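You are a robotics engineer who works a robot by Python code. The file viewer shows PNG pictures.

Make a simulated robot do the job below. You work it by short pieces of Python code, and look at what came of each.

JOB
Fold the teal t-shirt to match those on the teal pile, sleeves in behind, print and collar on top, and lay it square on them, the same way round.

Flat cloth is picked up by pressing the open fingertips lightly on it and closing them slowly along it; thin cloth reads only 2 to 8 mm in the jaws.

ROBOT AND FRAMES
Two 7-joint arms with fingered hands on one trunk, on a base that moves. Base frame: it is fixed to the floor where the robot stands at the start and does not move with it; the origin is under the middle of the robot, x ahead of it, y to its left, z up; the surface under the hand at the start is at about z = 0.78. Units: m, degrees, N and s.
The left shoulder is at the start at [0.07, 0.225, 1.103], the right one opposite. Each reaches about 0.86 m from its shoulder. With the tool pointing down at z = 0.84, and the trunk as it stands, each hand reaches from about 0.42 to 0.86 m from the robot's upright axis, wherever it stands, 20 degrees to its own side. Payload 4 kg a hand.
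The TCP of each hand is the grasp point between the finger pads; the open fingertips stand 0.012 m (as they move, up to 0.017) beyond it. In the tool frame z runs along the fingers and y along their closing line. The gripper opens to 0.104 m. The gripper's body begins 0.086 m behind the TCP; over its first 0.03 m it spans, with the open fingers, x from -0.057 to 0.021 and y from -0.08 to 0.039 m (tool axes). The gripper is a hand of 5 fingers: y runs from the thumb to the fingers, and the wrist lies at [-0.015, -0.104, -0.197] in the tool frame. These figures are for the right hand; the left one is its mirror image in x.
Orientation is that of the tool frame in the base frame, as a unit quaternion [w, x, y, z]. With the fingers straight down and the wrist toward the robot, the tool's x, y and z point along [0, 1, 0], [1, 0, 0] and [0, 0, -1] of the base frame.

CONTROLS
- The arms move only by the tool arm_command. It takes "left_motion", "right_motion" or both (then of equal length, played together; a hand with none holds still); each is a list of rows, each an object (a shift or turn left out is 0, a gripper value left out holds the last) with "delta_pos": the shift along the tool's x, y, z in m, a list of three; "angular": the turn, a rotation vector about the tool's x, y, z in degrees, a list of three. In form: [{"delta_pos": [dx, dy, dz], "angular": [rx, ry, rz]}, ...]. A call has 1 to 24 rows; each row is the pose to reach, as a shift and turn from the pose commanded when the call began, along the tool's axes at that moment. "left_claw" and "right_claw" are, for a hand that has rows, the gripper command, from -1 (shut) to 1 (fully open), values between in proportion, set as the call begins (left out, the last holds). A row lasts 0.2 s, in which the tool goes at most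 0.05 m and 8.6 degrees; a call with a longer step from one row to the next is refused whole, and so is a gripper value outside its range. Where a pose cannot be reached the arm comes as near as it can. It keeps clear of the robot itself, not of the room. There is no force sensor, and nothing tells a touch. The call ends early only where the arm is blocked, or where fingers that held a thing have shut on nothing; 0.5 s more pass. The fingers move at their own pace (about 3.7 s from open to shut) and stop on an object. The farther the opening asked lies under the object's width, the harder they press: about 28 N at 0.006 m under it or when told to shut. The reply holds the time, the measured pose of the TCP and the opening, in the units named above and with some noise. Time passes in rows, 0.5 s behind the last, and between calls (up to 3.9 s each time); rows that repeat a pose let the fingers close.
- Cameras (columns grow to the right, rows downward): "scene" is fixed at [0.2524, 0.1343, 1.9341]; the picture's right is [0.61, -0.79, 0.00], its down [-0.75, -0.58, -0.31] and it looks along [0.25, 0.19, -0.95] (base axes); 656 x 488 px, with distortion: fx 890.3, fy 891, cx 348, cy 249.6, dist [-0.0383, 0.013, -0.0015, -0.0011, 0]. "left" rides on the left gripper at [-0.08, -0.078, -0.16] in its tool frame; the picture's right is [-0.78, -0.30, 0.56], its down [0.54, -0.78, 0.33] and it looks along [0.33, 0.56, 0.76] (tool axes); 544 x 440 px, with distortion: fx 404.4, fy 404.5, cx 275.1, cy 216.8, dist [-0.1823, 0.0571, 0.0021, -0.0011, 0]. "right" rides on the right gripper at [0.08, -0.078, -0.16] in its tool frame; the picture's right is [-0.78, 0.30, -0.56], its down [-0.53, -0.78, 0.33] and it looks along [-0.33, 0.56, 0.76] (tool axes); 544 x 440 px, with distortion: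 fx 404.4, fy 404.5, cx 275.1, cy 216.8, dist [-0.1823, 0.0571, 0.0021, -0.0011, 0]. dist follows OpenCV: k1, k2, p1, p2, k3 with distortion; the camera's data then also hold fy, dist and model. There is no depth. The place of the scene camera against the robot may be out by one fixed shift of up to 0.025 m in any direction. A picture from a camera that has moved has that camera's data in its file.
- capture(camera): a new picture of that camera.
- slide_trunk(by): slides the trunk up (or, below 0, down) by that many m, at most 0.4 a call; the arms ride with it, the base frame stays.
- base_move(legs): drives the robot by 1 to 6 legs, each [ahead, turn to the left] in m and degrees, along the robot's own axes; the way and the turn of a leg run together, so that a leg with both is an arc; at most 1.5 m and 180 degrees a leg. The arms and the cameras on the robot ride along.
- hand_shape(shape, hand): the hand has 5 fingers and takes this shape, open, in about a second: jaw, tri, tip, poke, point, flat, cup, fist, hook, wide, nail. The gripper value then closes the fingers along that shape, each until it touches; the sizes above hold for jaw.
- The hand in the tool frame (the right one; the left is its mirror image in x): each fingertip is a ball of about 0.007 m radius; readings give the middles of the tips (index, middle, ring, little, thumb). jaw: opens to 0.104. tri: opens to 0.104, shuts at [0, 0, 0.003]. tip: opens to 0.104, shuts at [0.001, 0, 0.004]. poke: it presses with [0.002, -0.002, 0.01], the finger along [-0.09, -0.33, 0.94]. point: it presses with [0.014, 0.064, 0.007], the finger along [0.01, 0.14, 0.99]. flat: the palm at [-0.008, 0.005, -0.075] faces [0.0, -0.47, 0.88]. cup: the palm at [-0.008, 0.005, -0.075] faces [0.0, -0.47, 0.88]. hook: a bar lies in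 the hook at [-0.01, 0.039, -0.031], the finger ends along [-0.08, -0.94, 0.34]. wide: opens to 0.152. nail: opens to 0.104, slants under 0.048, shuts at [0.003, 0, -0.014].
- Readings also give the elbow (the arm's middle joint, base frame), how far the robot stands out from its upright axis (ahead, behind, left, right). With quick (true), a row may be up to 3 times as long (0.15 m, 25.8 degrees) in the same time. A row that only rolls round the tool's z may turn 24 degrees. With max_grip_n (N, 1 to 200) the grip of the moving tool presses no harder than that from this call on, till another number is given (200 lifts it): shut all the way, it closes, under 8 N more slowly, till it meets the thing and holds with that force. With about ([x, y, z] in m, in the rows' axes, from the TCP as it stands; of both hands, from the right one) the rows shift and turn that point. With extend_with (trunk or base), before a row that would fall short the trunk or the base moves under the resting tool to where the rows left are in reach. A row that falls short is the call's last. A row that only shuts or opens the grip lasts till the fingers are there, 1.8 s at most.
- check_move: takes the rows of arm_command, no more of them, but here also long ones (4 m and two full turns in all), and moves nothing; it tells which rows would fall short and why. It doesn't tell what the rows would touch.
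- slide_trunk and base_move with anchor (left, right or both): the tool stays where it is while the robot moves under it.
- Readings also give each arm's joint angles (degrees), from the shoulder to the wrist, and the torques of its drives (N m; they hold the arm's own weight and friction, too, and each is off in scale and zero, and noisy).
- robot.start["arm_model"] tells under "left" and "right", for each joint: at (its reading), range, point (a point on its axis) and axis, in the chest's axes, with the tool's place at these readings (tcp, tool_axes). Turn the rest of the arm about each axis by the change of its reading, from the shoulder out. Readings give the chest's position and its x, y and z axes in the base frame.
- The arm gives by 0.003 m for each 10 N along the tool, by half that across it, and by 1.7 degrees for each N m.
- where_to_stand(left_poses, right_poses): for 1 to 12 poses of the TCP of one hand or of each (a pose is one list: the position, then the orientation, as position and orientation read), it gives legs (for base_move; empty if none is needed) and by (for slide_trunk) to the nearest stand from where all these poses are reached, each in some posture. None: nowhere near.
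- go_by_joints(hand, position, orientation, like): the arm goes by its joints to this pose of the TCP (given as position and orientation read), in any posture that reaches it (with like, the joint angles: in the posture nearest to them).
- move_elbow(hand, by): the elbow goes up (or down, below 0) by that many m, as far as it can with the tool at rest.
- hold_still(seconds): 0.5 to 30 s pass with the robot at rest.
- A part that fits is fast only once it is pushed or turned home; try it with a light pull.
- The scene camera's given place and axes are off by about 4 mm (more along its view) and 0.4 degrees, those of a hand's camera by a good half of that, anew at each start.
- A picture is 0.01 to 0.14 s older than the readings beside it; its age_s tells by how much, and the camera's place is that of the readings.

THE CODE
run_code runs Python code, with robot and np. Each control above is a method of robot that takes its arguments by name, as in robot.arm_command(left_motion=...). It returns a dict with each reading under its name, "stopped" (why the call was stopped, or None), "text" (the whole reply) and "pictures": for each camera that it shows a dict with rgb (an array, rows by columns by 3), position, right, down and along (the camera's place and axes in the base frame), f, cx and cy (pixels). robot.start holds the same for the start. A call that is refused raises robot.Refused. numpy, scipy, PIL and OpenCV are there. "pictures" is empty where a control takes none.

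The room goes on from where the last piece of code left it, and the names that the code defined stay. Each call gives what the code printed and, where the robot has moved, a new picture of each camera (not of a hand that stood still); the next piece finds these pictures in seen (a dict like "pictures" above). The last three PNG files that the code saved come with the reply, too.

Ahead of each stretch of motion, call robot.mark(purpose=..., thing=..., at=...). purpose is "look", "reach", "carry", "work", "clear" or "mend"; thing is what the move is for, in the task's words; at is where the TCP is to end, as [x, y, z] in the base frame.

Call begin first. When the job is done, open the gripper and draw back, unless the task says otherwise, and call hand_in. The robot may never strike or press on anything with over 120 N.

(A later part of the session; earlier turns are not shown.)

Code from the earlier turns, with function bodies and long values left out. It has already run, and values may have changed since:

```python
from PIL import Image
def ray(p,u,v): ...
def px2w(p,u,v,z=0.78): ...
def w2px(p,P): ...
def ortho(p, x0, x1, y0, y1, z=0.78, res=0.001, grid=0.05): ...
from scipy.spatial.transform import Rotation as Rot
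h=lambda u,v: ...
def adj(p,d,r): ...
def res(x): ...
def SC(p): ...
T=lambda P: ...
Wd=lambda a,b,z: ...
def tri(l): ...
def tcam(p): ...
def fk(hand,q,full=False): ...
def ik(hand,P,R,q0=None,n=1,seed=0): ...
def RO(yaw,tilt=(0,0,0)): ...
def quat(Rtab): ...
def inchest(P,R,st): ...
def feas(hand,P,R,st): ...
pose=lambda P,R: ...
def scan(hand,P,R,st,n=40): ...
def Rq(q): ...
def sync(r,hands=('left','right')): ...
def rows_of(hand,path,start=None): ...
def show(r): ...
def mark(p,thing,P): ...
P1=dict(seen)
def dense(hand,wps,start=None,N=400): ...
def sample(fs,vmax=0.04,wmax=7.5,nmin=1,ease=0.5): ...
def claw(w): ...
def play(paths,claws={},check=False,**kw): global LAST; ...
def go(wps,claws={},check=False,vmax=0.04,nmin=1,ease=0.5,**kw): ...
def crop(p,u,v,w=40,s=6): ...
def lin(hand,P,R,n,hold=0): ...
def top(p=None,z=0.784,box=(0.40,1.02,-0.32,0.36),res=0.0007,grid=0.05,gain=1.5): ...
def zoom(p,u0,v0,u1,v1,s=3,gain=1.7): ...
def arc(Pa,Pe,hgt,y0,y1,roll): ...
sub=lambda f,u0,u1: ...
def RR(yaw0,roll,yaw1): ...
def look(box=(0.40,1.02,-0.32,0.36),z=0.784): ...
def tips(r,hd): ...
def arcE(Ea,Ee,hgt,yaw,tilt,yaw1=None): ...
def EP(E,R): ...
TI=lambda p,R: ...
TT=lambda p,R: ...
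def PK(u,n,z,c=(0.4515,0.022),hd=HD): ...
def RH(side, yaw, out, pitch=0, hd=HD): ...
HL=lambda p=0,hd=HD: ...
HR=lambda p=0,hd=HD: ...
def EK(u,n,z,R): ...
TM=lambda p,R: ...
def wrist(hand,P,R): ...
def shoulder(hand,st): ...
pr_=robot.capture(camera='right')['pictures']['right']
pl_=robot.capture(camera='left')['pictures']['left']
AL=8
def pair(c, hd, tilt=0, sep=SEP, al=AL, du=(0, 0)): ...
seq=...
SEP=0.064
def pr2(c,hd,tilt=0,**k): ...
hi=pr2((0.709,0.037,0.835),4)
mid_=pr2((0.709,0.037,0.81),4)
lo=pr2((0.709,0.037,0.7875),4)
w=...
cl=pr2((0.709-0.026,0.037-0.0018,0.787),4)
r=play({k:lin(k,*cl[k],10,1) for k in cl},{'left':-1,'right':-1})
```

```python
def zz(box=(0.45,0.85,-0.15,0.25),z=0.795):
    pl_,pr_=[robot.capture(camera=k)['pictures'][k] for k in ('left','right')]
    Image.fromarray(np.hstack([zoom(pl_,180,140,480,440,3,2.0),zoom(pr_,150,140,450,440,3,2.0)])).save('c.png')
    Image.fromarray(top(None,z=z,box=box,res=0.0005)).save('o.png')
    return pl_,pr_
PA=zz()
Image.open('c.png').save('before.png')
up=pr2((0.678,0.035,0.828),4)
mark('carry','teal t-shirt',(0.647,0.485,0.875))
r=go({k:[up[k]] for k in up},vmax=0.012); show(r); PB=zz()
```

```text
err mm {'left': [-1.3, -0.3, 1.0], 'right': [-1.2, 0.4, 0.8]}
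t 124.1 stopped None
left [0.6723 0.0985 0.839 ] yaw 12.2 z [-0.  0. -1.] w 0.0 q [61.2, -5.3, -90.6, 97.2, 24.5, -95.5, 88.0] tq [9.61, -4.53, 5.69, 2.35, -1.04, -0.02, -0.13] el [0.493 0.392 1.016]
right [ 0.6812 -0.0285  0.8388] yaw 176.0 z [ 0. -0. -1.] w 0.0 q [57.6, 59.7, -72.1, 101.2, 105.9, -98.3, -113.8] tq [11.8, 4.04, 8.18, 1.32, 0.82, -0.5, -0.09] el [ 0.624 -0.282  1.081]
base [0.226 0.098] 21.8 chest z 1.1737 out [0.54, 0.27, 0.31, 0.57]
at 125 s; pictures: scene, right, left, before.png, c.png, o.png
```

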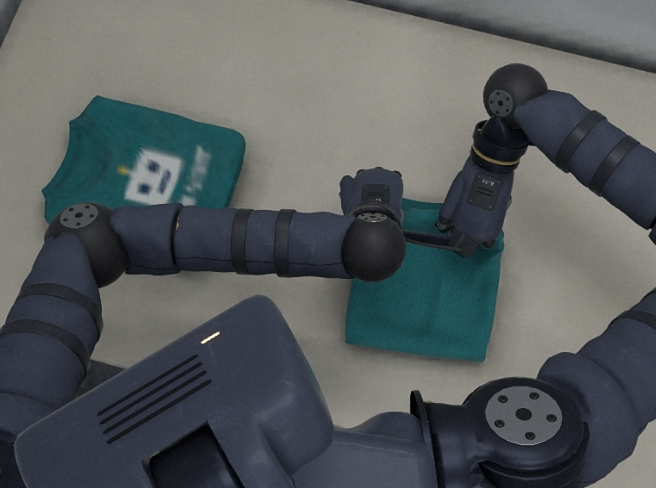

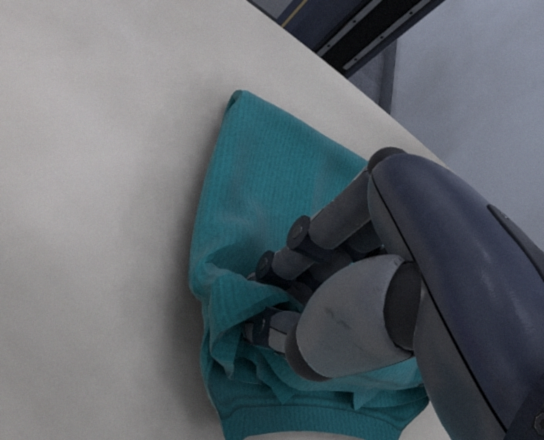

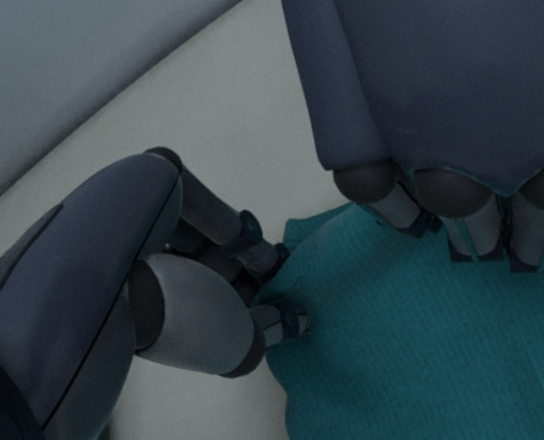

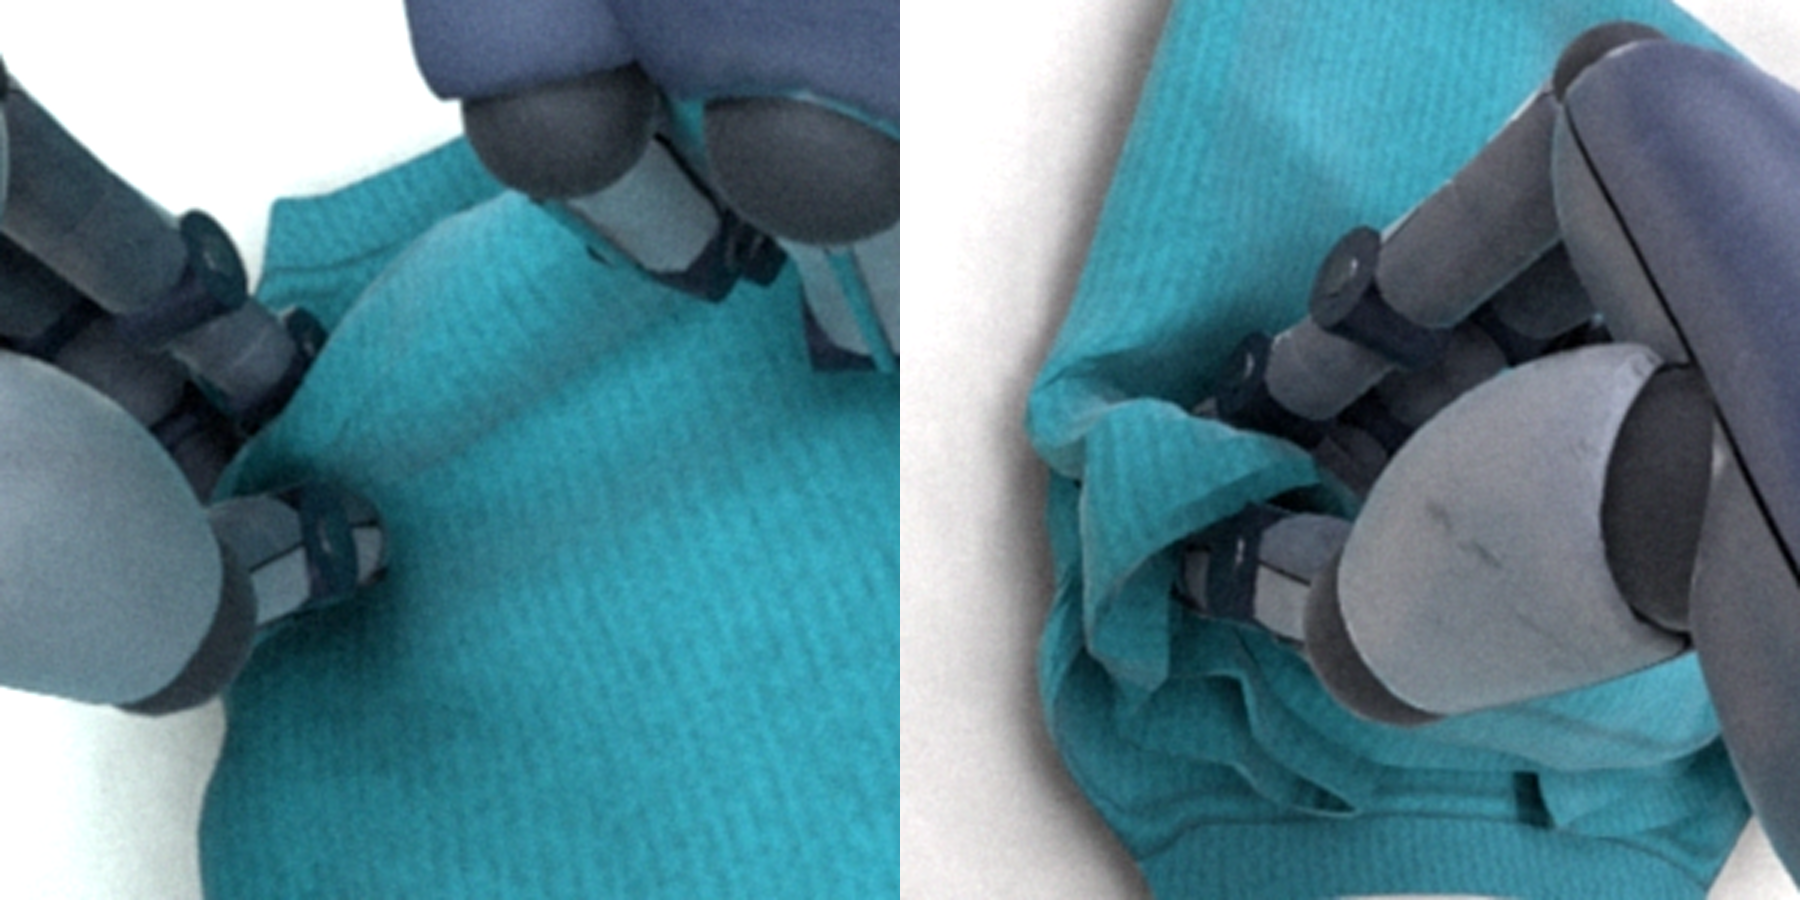

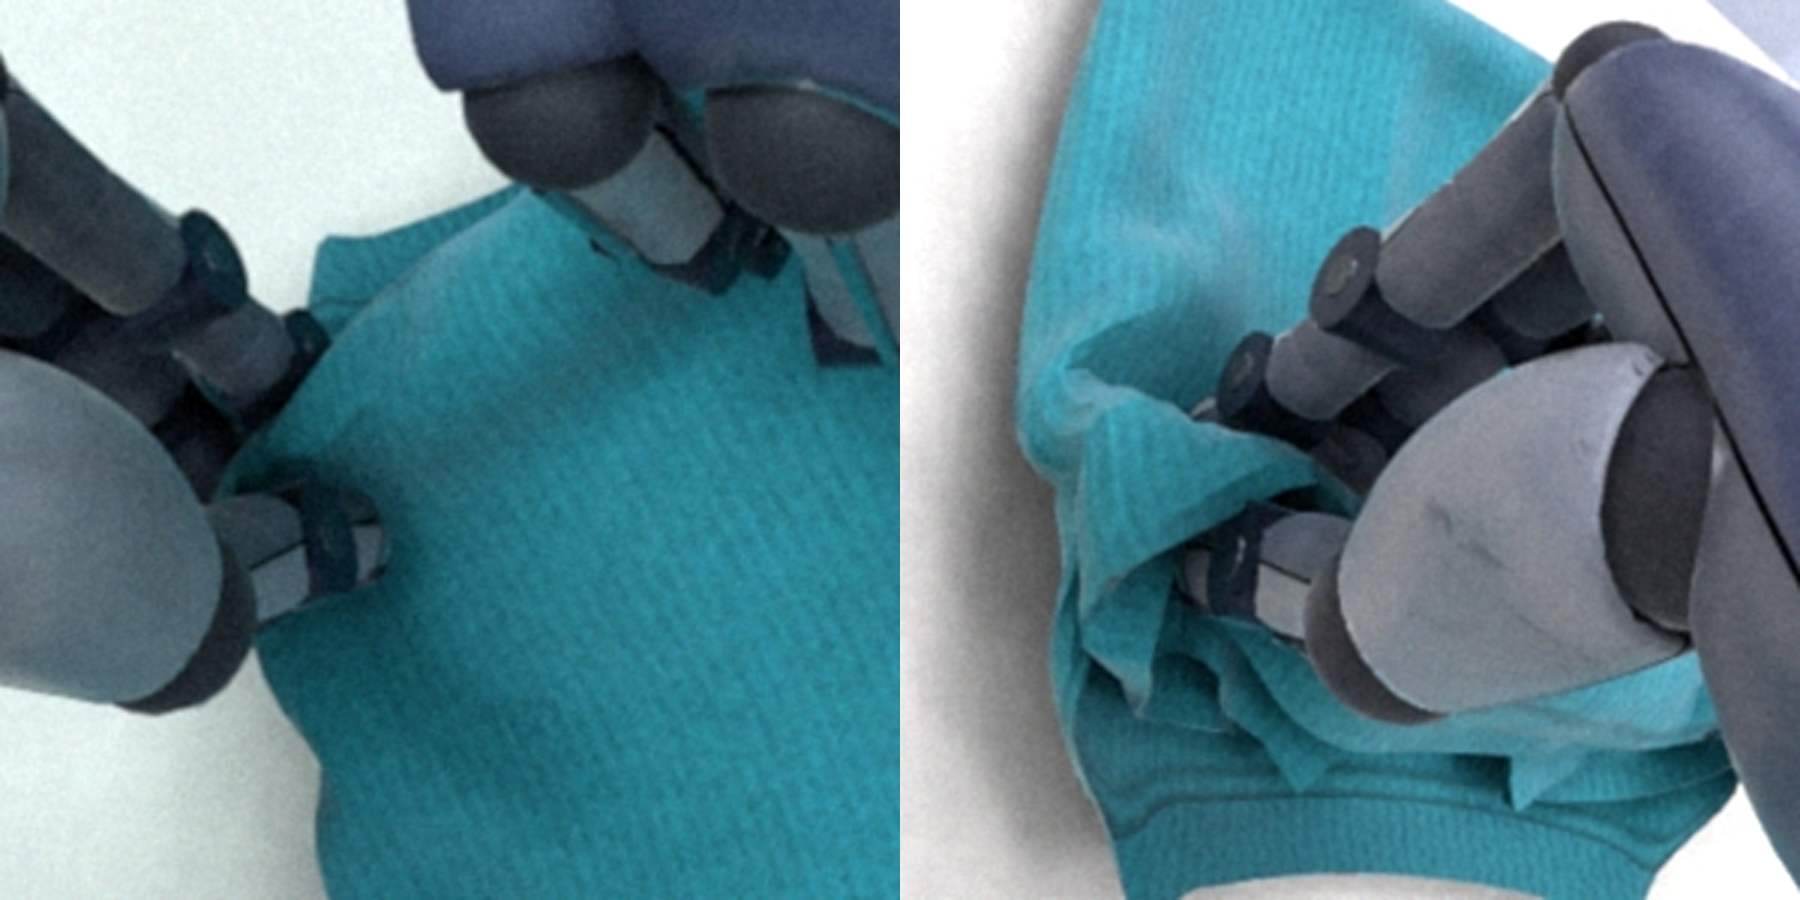

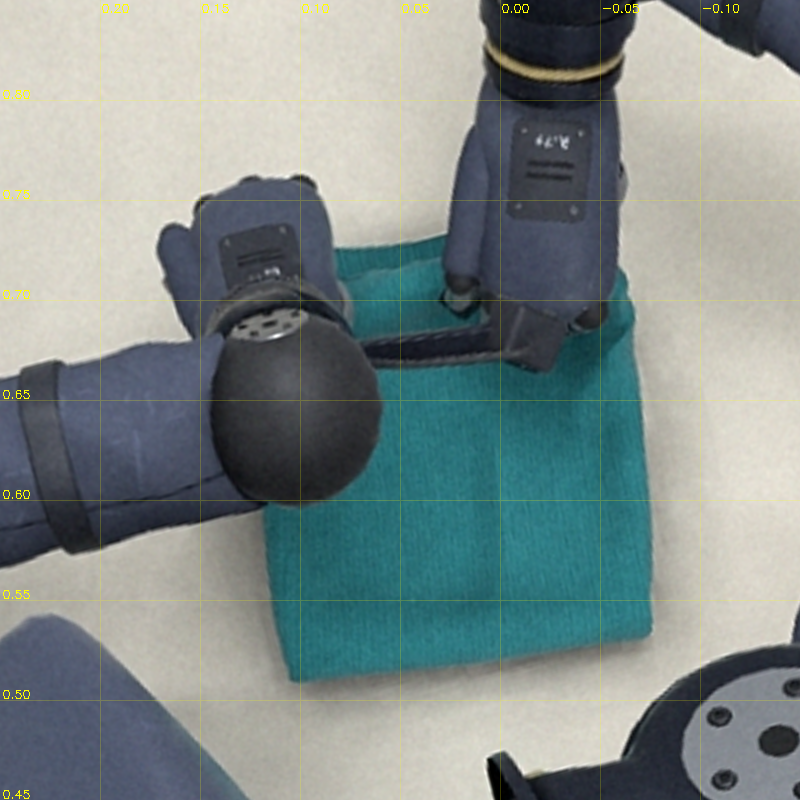

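```python
X=px2w(PA[0],272,207,0.784); print('tipL before',T(X).round(3),'if left behind ->',w2px(PB[0],X).round(0),'if carried ->',w2px(PB[0],X+Wd(-0.005,0,0.039)).round(0),'seen (288,220)')
for z in (0.784,0.795,0.805,0.815,0.823): print(z,T(px2w(PB[0],288,220,z)).round(3))
X=px2w(PA[1],305,438,0.784); print('neck before',T(X).round(3),'left behind ->',w2px(PB[1],X).round(0),'seen (300,432)')
X=px2w(PA[1],196,365,0.786); print('shoulderR before',T(X).round(3),'left behind ->',w2px(PB[1],X).round(0))
for z in (0.784,0.795,0.805,0.815,0.823): print(z,T(px2w(PB[1],300,432,z)).round(3), T(px2w(SC(seen['scene']),421,202,z)).round(3))
```

```text
tipL before [0.734 0.106 0.784] if left behind -> [[303. 220.]] if carried -> [[270. 205.]] seen (288,220)
0.784 [0.738 0.117 0.784]
0.795 [0.732 0.111 0.795]
0.805 [0.726 0.105 0.805]
0.815 [0.72  0.1   0.815]
0.823 [0.715 0.096 0.823]
neck before [0.743 0.024 0.784] left behind -> [[264. 442.]] seen (300,432)
shoulderR before [ 0.728 -0.045  0.786] left behind -> [[165. 378.]]
0.784 [0.732 0.048 0.784] [0.731 0.056 0.784]
0.795 [0.733 0.04  0.795] [0.726 0.056 0.795]
0.805 [0.734 0.032 0.805] [0.722 0.056 0.805]
0.815 [0.735 0.025 0.815] [0.718 0.056 0.815]
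0.823 [0.735 0.019 0.823] [0.715 0.056 0.823]
at 125 s; pictures: none, as the robot has not moved
```

```python
def pgo(seq,**k): return go({hd:[s[hd] for s in seq] for hd in ('left','right')},**k)
seq=[pr2((0.655,0.033,0.875),4),pr2((0.615,0.031,0.93),4)]
c=pgo(seq,check=True)
if 'short' not in c['text']:
    r=pgo(seq,vmax=0.022); show(r); look(box=(0.45,0.85,-0.15,0.25),z=0.795)
```

```text
every row is in reach
left fingertips at the last pose, as now bent (base frame): [[0.538, 0.316, 0.936], [0.524, 0.33, 0.937], [0.513, 0.339, 0.94], [0.506, 0.354, 0.953], [0.519, 0.31, 0.938]]
right fingertips at the last pose, as now bent (base frame): [[0.585, 0.196, 0.937], [0.578, 0.215, 0.937], [0.575, 0.229, 0.94], [0.57, 0.243, 0.953], [0.598, 0.209, 0.937]]
err mm {'left': [-0.8, 0.1, 0.6], 'right': [-1.6, 0.3, 1.0]}
t 127.1 stopped None
left [0.6097 0.095  0.9406] yaw 12.2 z [ 0.  0. -1.] w 0.0 q [79.2, -6.9, -90.0, 113.3, 44.5, -106.5, 103.1] tq [8.95, -1.31, 6.23, 0.39, -0.9, -0.15, -0.18] el [0.528 0.396 1.112]
right [ 0.6179 -0.0325  0.941 ] yaw 176.0 z [ 0. -0. -1.] w 0.0 q [65.7, 67.8, -68.1, 120.3, 118.3, -101.3, -98.7] tq [10.6, 3.21, 7.75, 0.49, 0.89, -0.29, -0.2] el [ 0.609 -0.313  1.121]
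base [0.226 0.098] 21.8 chest z 1.1723 out [0.48, 0.27, 0.31, 0.6]
at 127 s; pictures: scene, right, left, o.png, c.png
```

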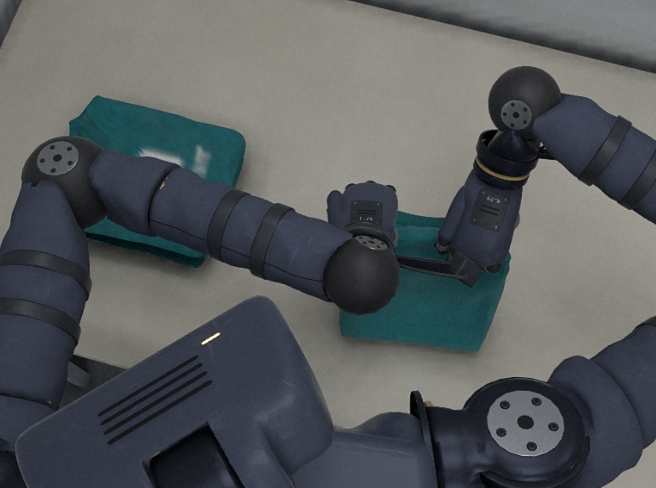

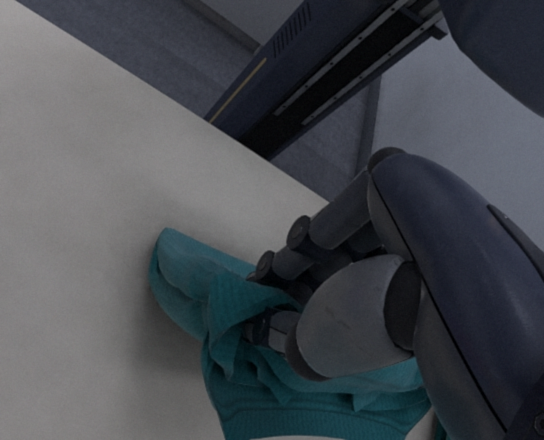

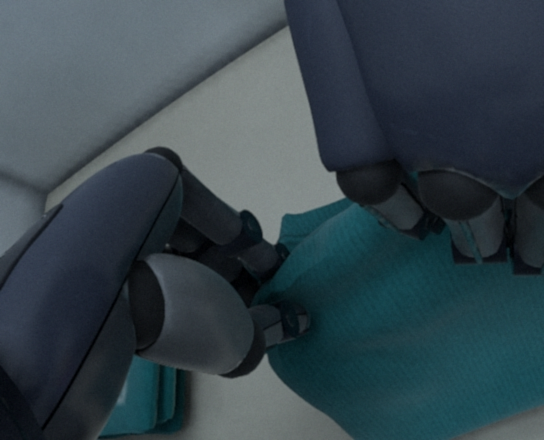

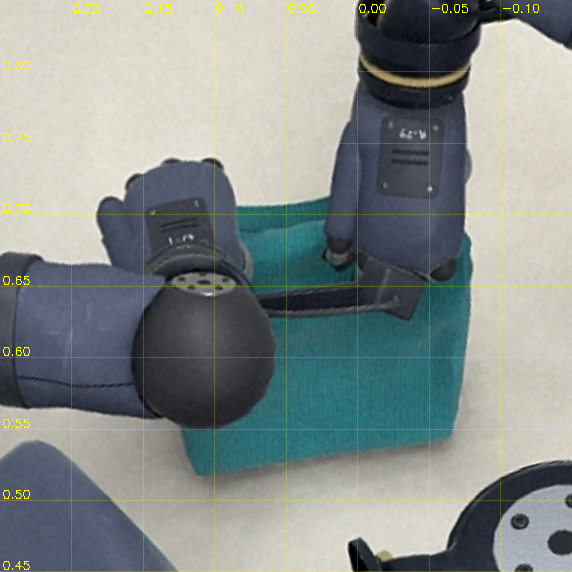

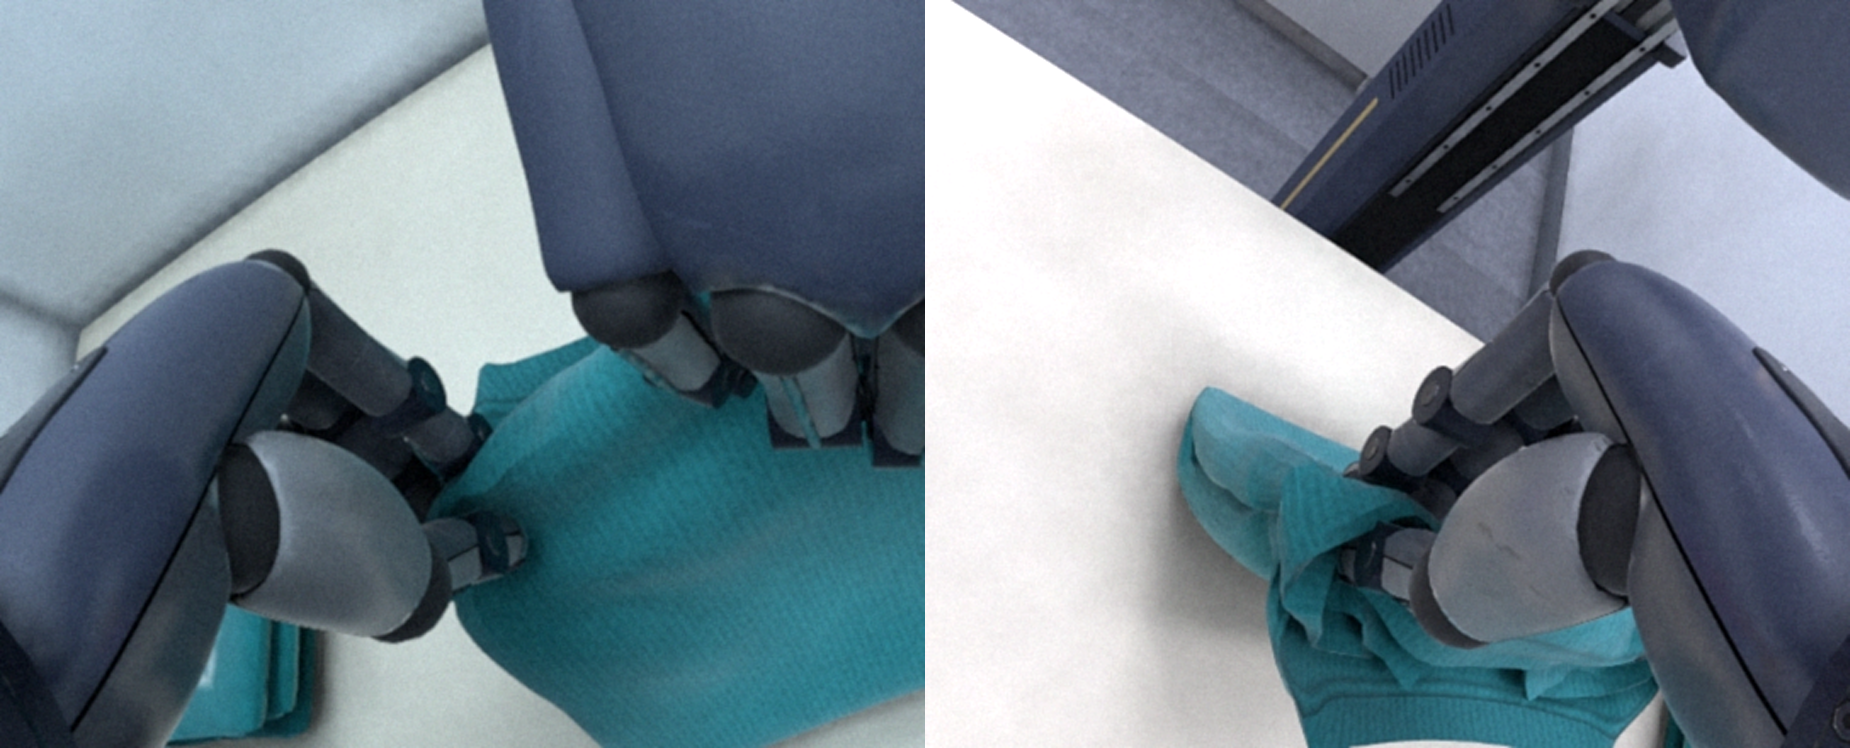

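```python
seq1=[pr2((0.607,0.04,0.98),0),pr2((0.618,0.115,1.0),-32),pr2((0.64,0.20,1.0),-72),pr2((0.647,0.262,0.997),-90)]
seq2=[pr2((0.647,0.33,0.985),-90,4),pr2((0.647,0.39,0.945),-90,12),pr2((0.647,0.43,0.897),-90,19),pr2((0.647,0.448,0.872),-90,22)]
c=pgo(seq1+seq2,check=True)
if 'short' not in c['text']:
    r=pgo(seq1,vmax=0.025); show(r); look(box=(0.45,0.85,0.1,0.65),z=0.84)
```

```text
every row is in reach
left fingertips at the last pose, as now bent (base frame): [[0.486, 0.675, 0.88], [0.501, 0.688, 0.879], [0.51, 0.699, 0.879], [0.524, 0.709, 0.892], [0.481, 0.694, 0.875]]
right fingertips at the last pose, as now bent (base frame): [[0.363, 0.637, 0.877], [0.383, 0.643, 0.878], [0.396, 0.646, 0.882], [0.409, 0.655, 0.894], [0.375, 0.624, 0.884]]
err mm {'left': [-0.9, 0.4, 1.0], 'right': [-1.2, 1.0, 0.4]}
t 131.0 stopped None
left [0.7101 0.2624 1.008 ] yaw -81.9 z [-0.   -0.01 -1.  ] w 0.0 q [83.3, 21.3, -74.3, 83.7, 107.6, -74.7, -43.7] tq [13.2, -0.93, 6.47, 0.4, 0.29, 0.59, -0.08] el [0.462 0.544 1.141]
right [0.5818 0.263  1.0074] yaw 82.1 z [ 0. -0. -1.] w 0.0 q [83.7, 31.6, -76.9, 127.5, 70.1, -70.9, 36.6] tq [14.02, -0.13, 9.07, 0.0, -0.52, 0.72, -0.16] el [ 0.703 -0.122  1.145]
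base [0.226 0.098] 21.8 chest z 1.1725 out [0.6, 0.27, 0.4, 0.45]
at 131 s; pictures: scene, right, left, o.png, c.png
```

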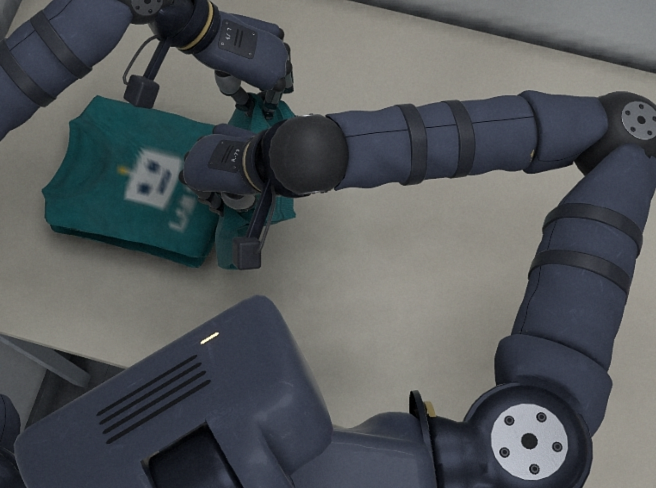

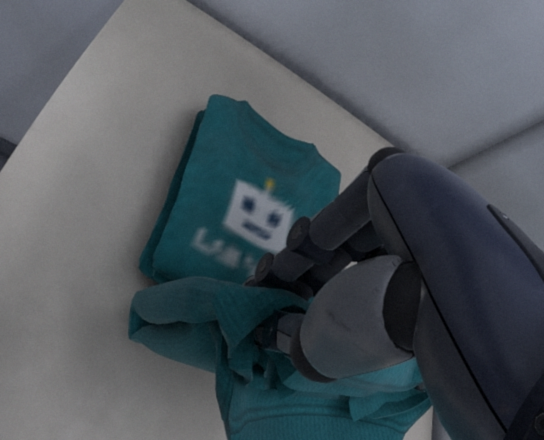

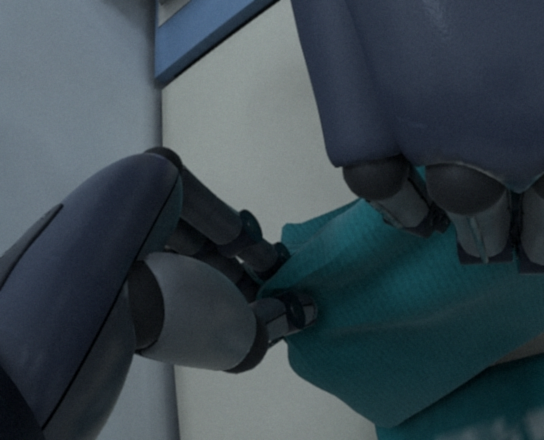

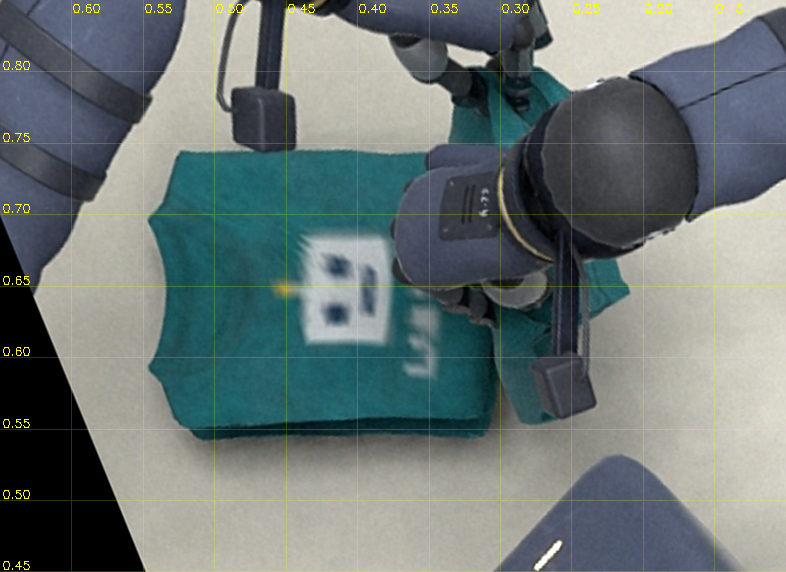

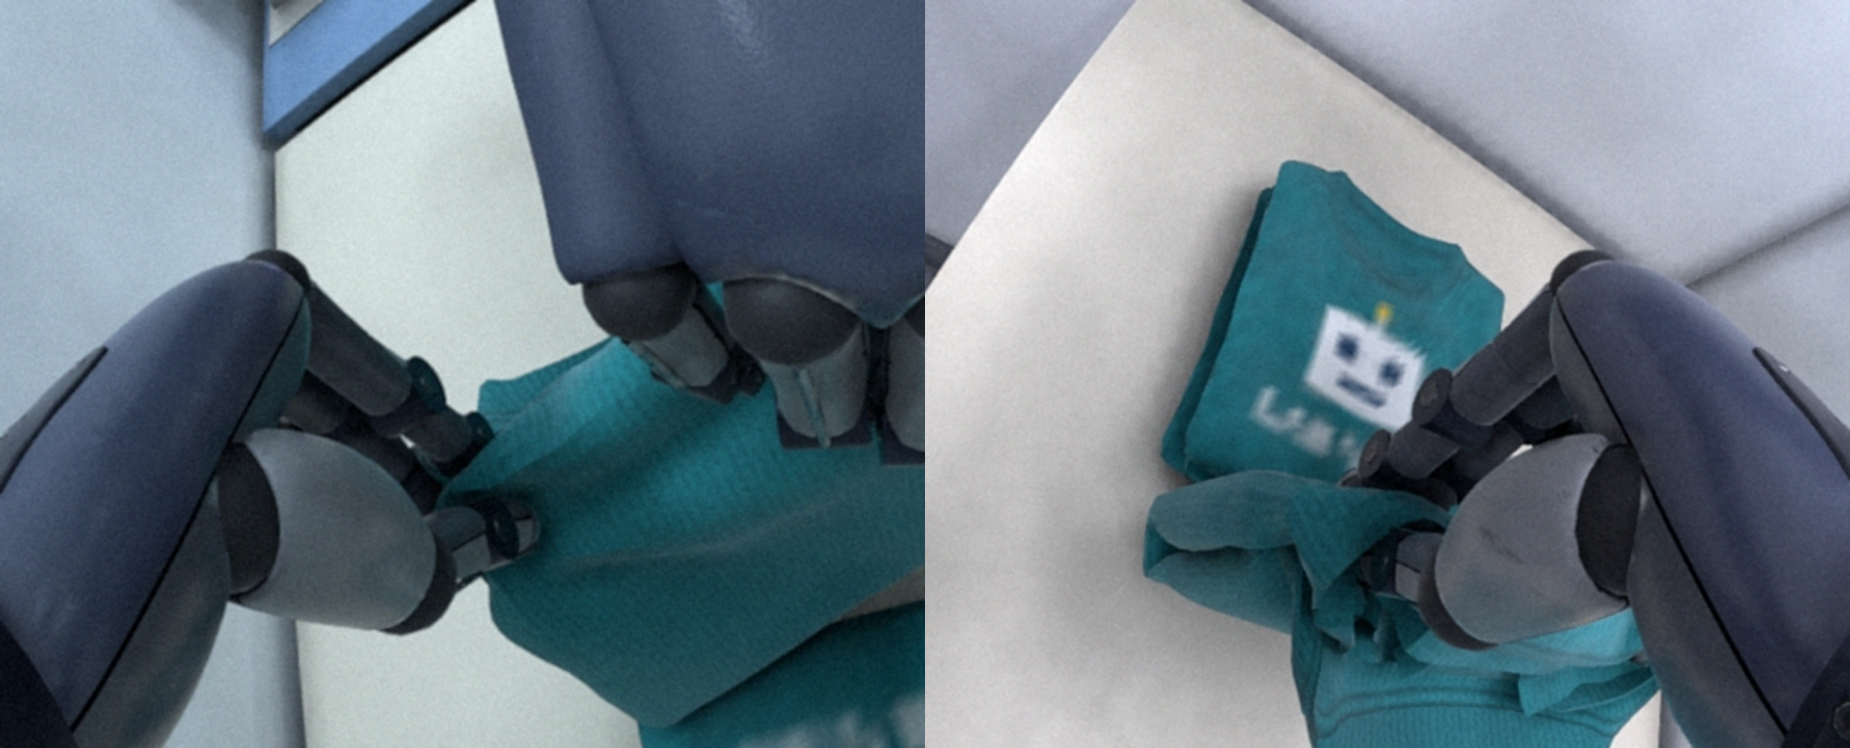

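```python
pl_,pr_,ps_=[robot.capture(camera=k)['pictures'][k] for k in ('left','right','scene')]
for z in (0.82,0.83,0.84,0.85,0.86): print(z,'near',T(px2w(pr_,130,325,z)).round(3),'far',T(px2w(pl_,390,427,z)).round(3),'scene near',T(px2w(SC(ps_),225,268,z)).round(3),'| pile corner',T(px2w(pr_,154,278,z)).round(3))
print(tips(r,'left'),tips(r,'right'))
Image.fromarray(top(pr_,z=0.84,box=(0.5,0.8,0.2,0.6),res=0.0005,grid=0.02,gain=2)).save('o.png')
```

```text
0.82 near [0.565 0.263 0.82 ] far [0.74  0.331 0.82 ] scene near [0.559 0.282 0.82 ] | pile corner [0.571 0.309 0.82 ]
0.83 near [0.563 0.261 0.83 ] far [0.737 0.331 0.83 ] scene near [0.556 0.279 0.83 ] | pile corner [0.569 0.305 0.83 ]
0.84 near [0.561 0.259 0.84 ] far [0.733 0.331 0.84 ] scene near [0.554 0.277 0.84 ] | pile corner [0.567 0.302 0.84 ]
0.85 near [0.559 0.257 0.85 ] far [0.73  0.331 0.85 ] scene near [0.551 0.275 0.85 ] | pile corner [0.564 0.299 0.85 ]
0.86 near [0.557 0.255 0.86 ] far [0.726 0.331 0.86 ] scene near [0.549 0.273 0.86 ] | pile corner [0.562 0.296 0.86 ]
[[0.705 0.254 1.002]
 [0.722 0.266 1.005]
 [0.737 0.268 1.007]
 [0.753 0.266 1.02 ]
 [0.703 0.272 1.005]] [[0.576 0.264 1.005]
 [0.596 0.265 1.003]
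 [0.61  0.261 1.005]
 [0.624 0.259 1.02 ]
 [0.588 0.248 1.004]]
at 131 s; pictures: o.png
```

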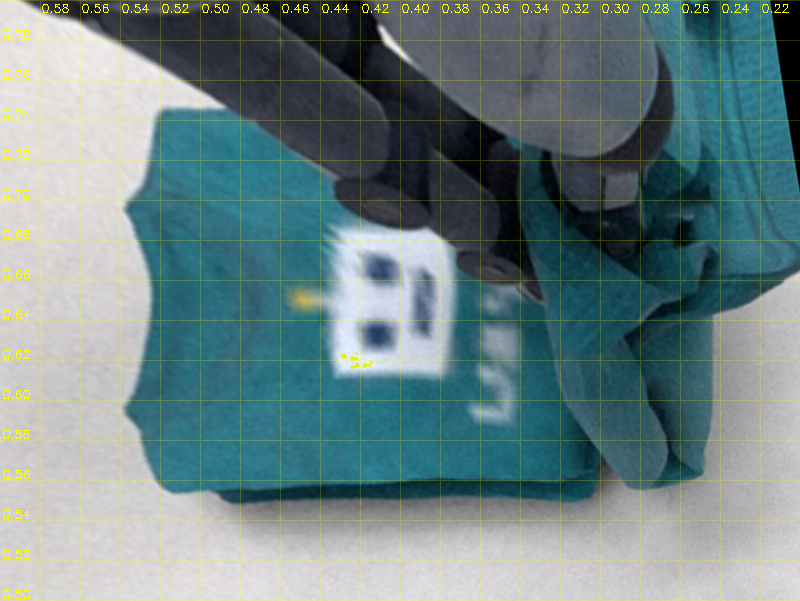

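```python
seq2=[pr2((0.648,0.33,0.982),-90,4),pr2((0.648,0.39,0.943),-90,12),pr2((0.648,0.425,0.90),-90,19),pr2((0.648,0.44,0.876),-90,22)]
r=pgo(seq2,vmax=0.02); show(r); look(box=(0.45,0.85,0.2,0.65),z=0.855)
```

```text
err mm {'left': [-1.7, 0.2, 0.6], 'right': [-1.5, 0.5, -0.2]}
t 135.1 stopped None
left [0.7103 0.444  0.8859] yaw -81.1 z [-0.   -0.38 -0.93] w 0.0 q [64.7, 30.2, -63.3, 51.8, 123.9, -87.1, -88.7] tq [12.82, 1.27, 4.89, 1.9, 0.84, 0.12, -0.15] el [0.403 0.573 1.056]
right [0.5825 0.4443 0.8851] yaw 81.4 z [ 0.   -0.37 -0.93] w 0.0 q [80.3, -12.1, -90.2, 69.3, 71.9, -75.3, 21.5] tq [16.25, -3.06, 8.18, 1.33, -0.21, 0.39, -0.03] el [0.634 0.114 1.12 ]
base [0.226 0.098] 21.8 chest z 1.1737 out [0.69, 0.27, 0.45, 0.31]
at 135 s; pictures: scene, right, left, o.png, c.png
```

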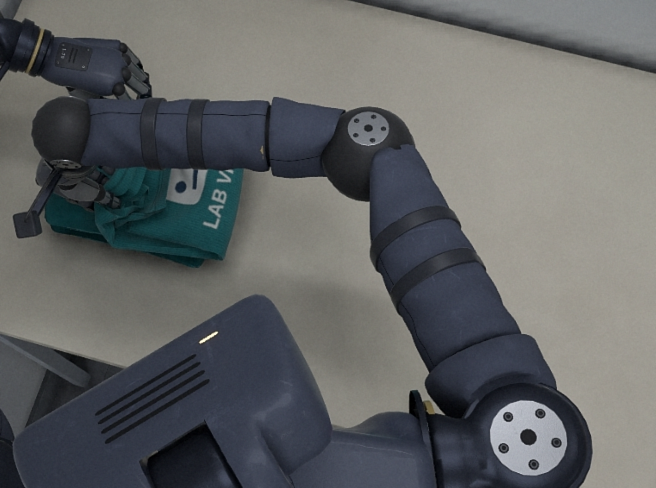

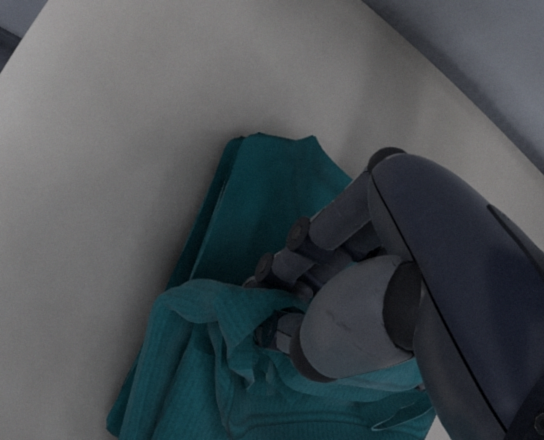

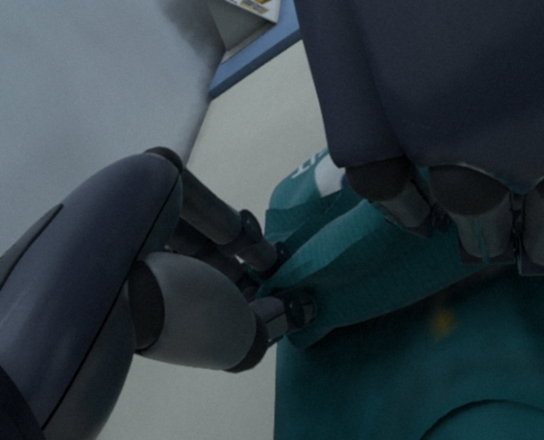

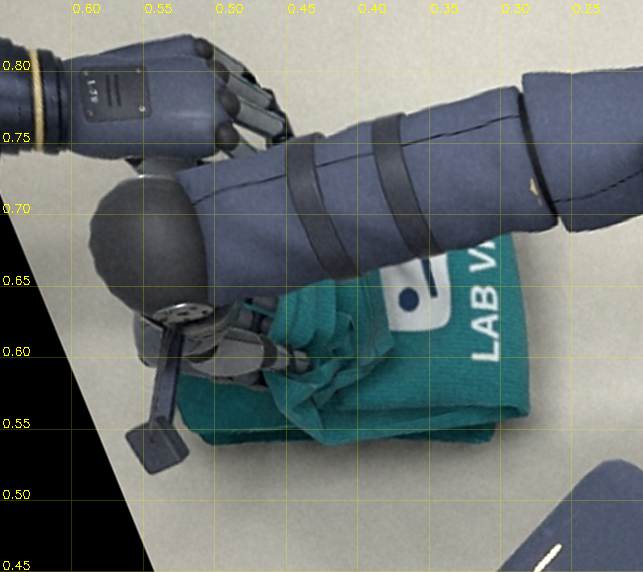

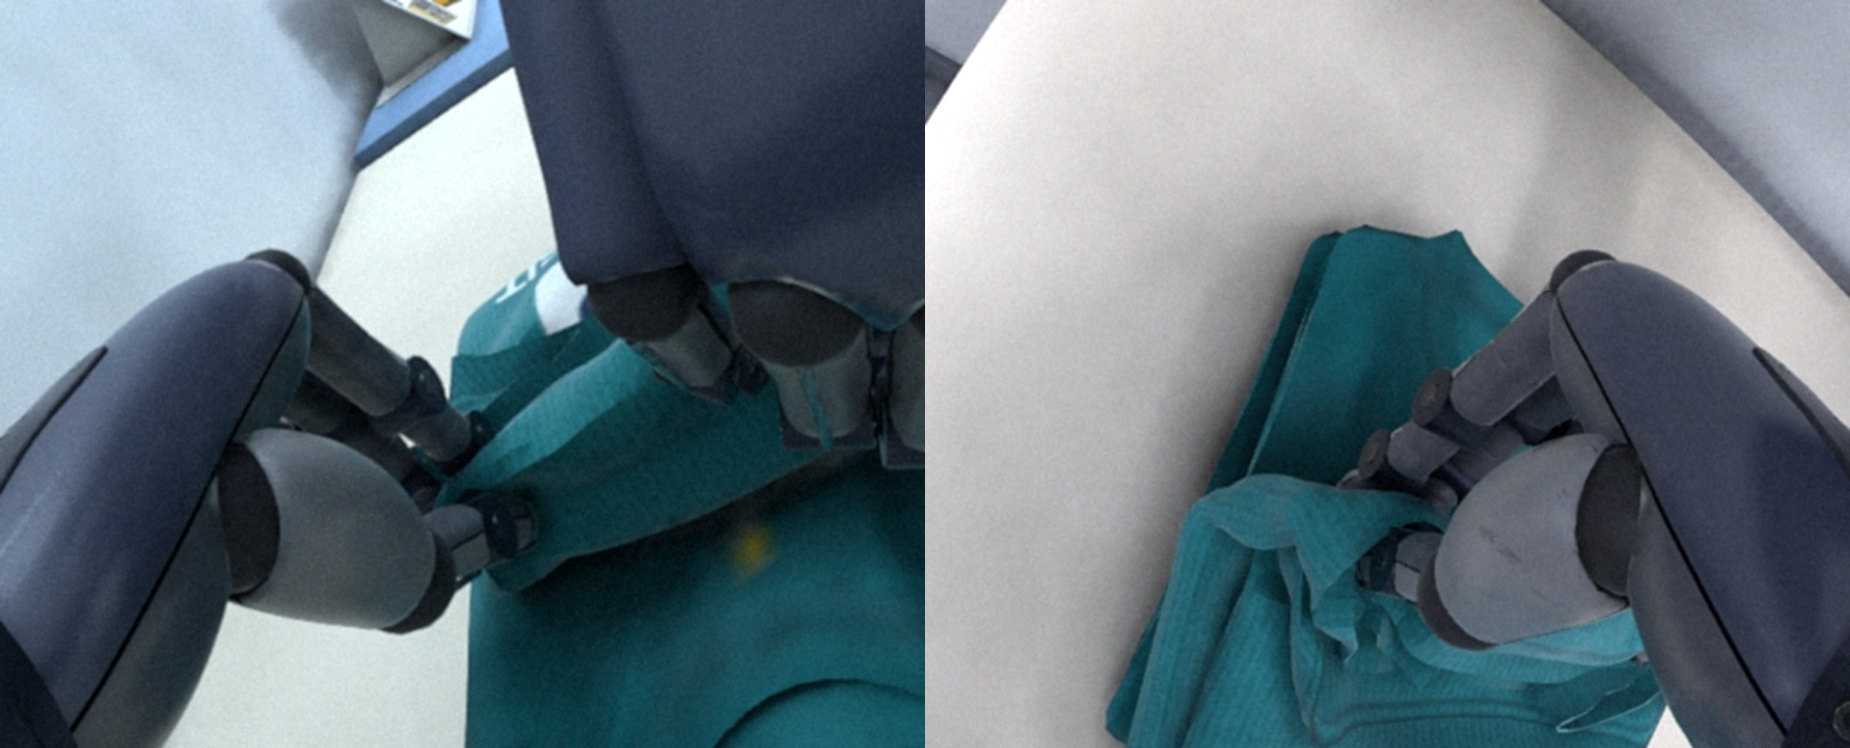

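```python
seq3=[pr2((0.649,0.466,0.871),-90,20)]
r=pgo(seq3,vmax=0.01); show(r); look(box=(0.45,0.85,0.2,0.65),z=0.855)
ps_=robot.capture(camera='scene')['pictures']['scene']
Image.fromarray(np.hstack([zoom(P1['scene'],20,80,280,290,3.2,2),zoom(ps_,20,80,280,290,3.2,2)])).save('p.png')
```

```text
err mm {'left': [-1.5, 0.3, 0.8], 'right': [-0.6, 0.7, -0.1]}
t 136.2 stopped None
left [0.7115 0.4697 0.8812] yaw -81.3 z [ 0.   -0.35 -0.94] w 0.0 q [66.1, 29.5, -63.3, 46.3, 122.3, -90.0, -92.0] tq [13.6, 1.58, 4.33, 1.88, 0.72, 0.12, -0.09] el [0.409 0.571 1.062]
right [0.5844 0.4701 0.8803] yaw 81.6 z [ 0.   -0.35 -0.94] w 0.0 q [79.3, -16.0, -89.6, 62.1, 71.5, -72.9, 18.3] tq [16.95, -4.78, 7.96, 0.78, -0.07, 0.54, -0.23] el [0.62  0.13  1.116]
base [0.226 0.098] 21.8 chest z 1.1737 out [0.7, 0.27, 0.44, 0.31]
at 136 s; pictures: scene, right, left, o.png, c.png, p.png
```

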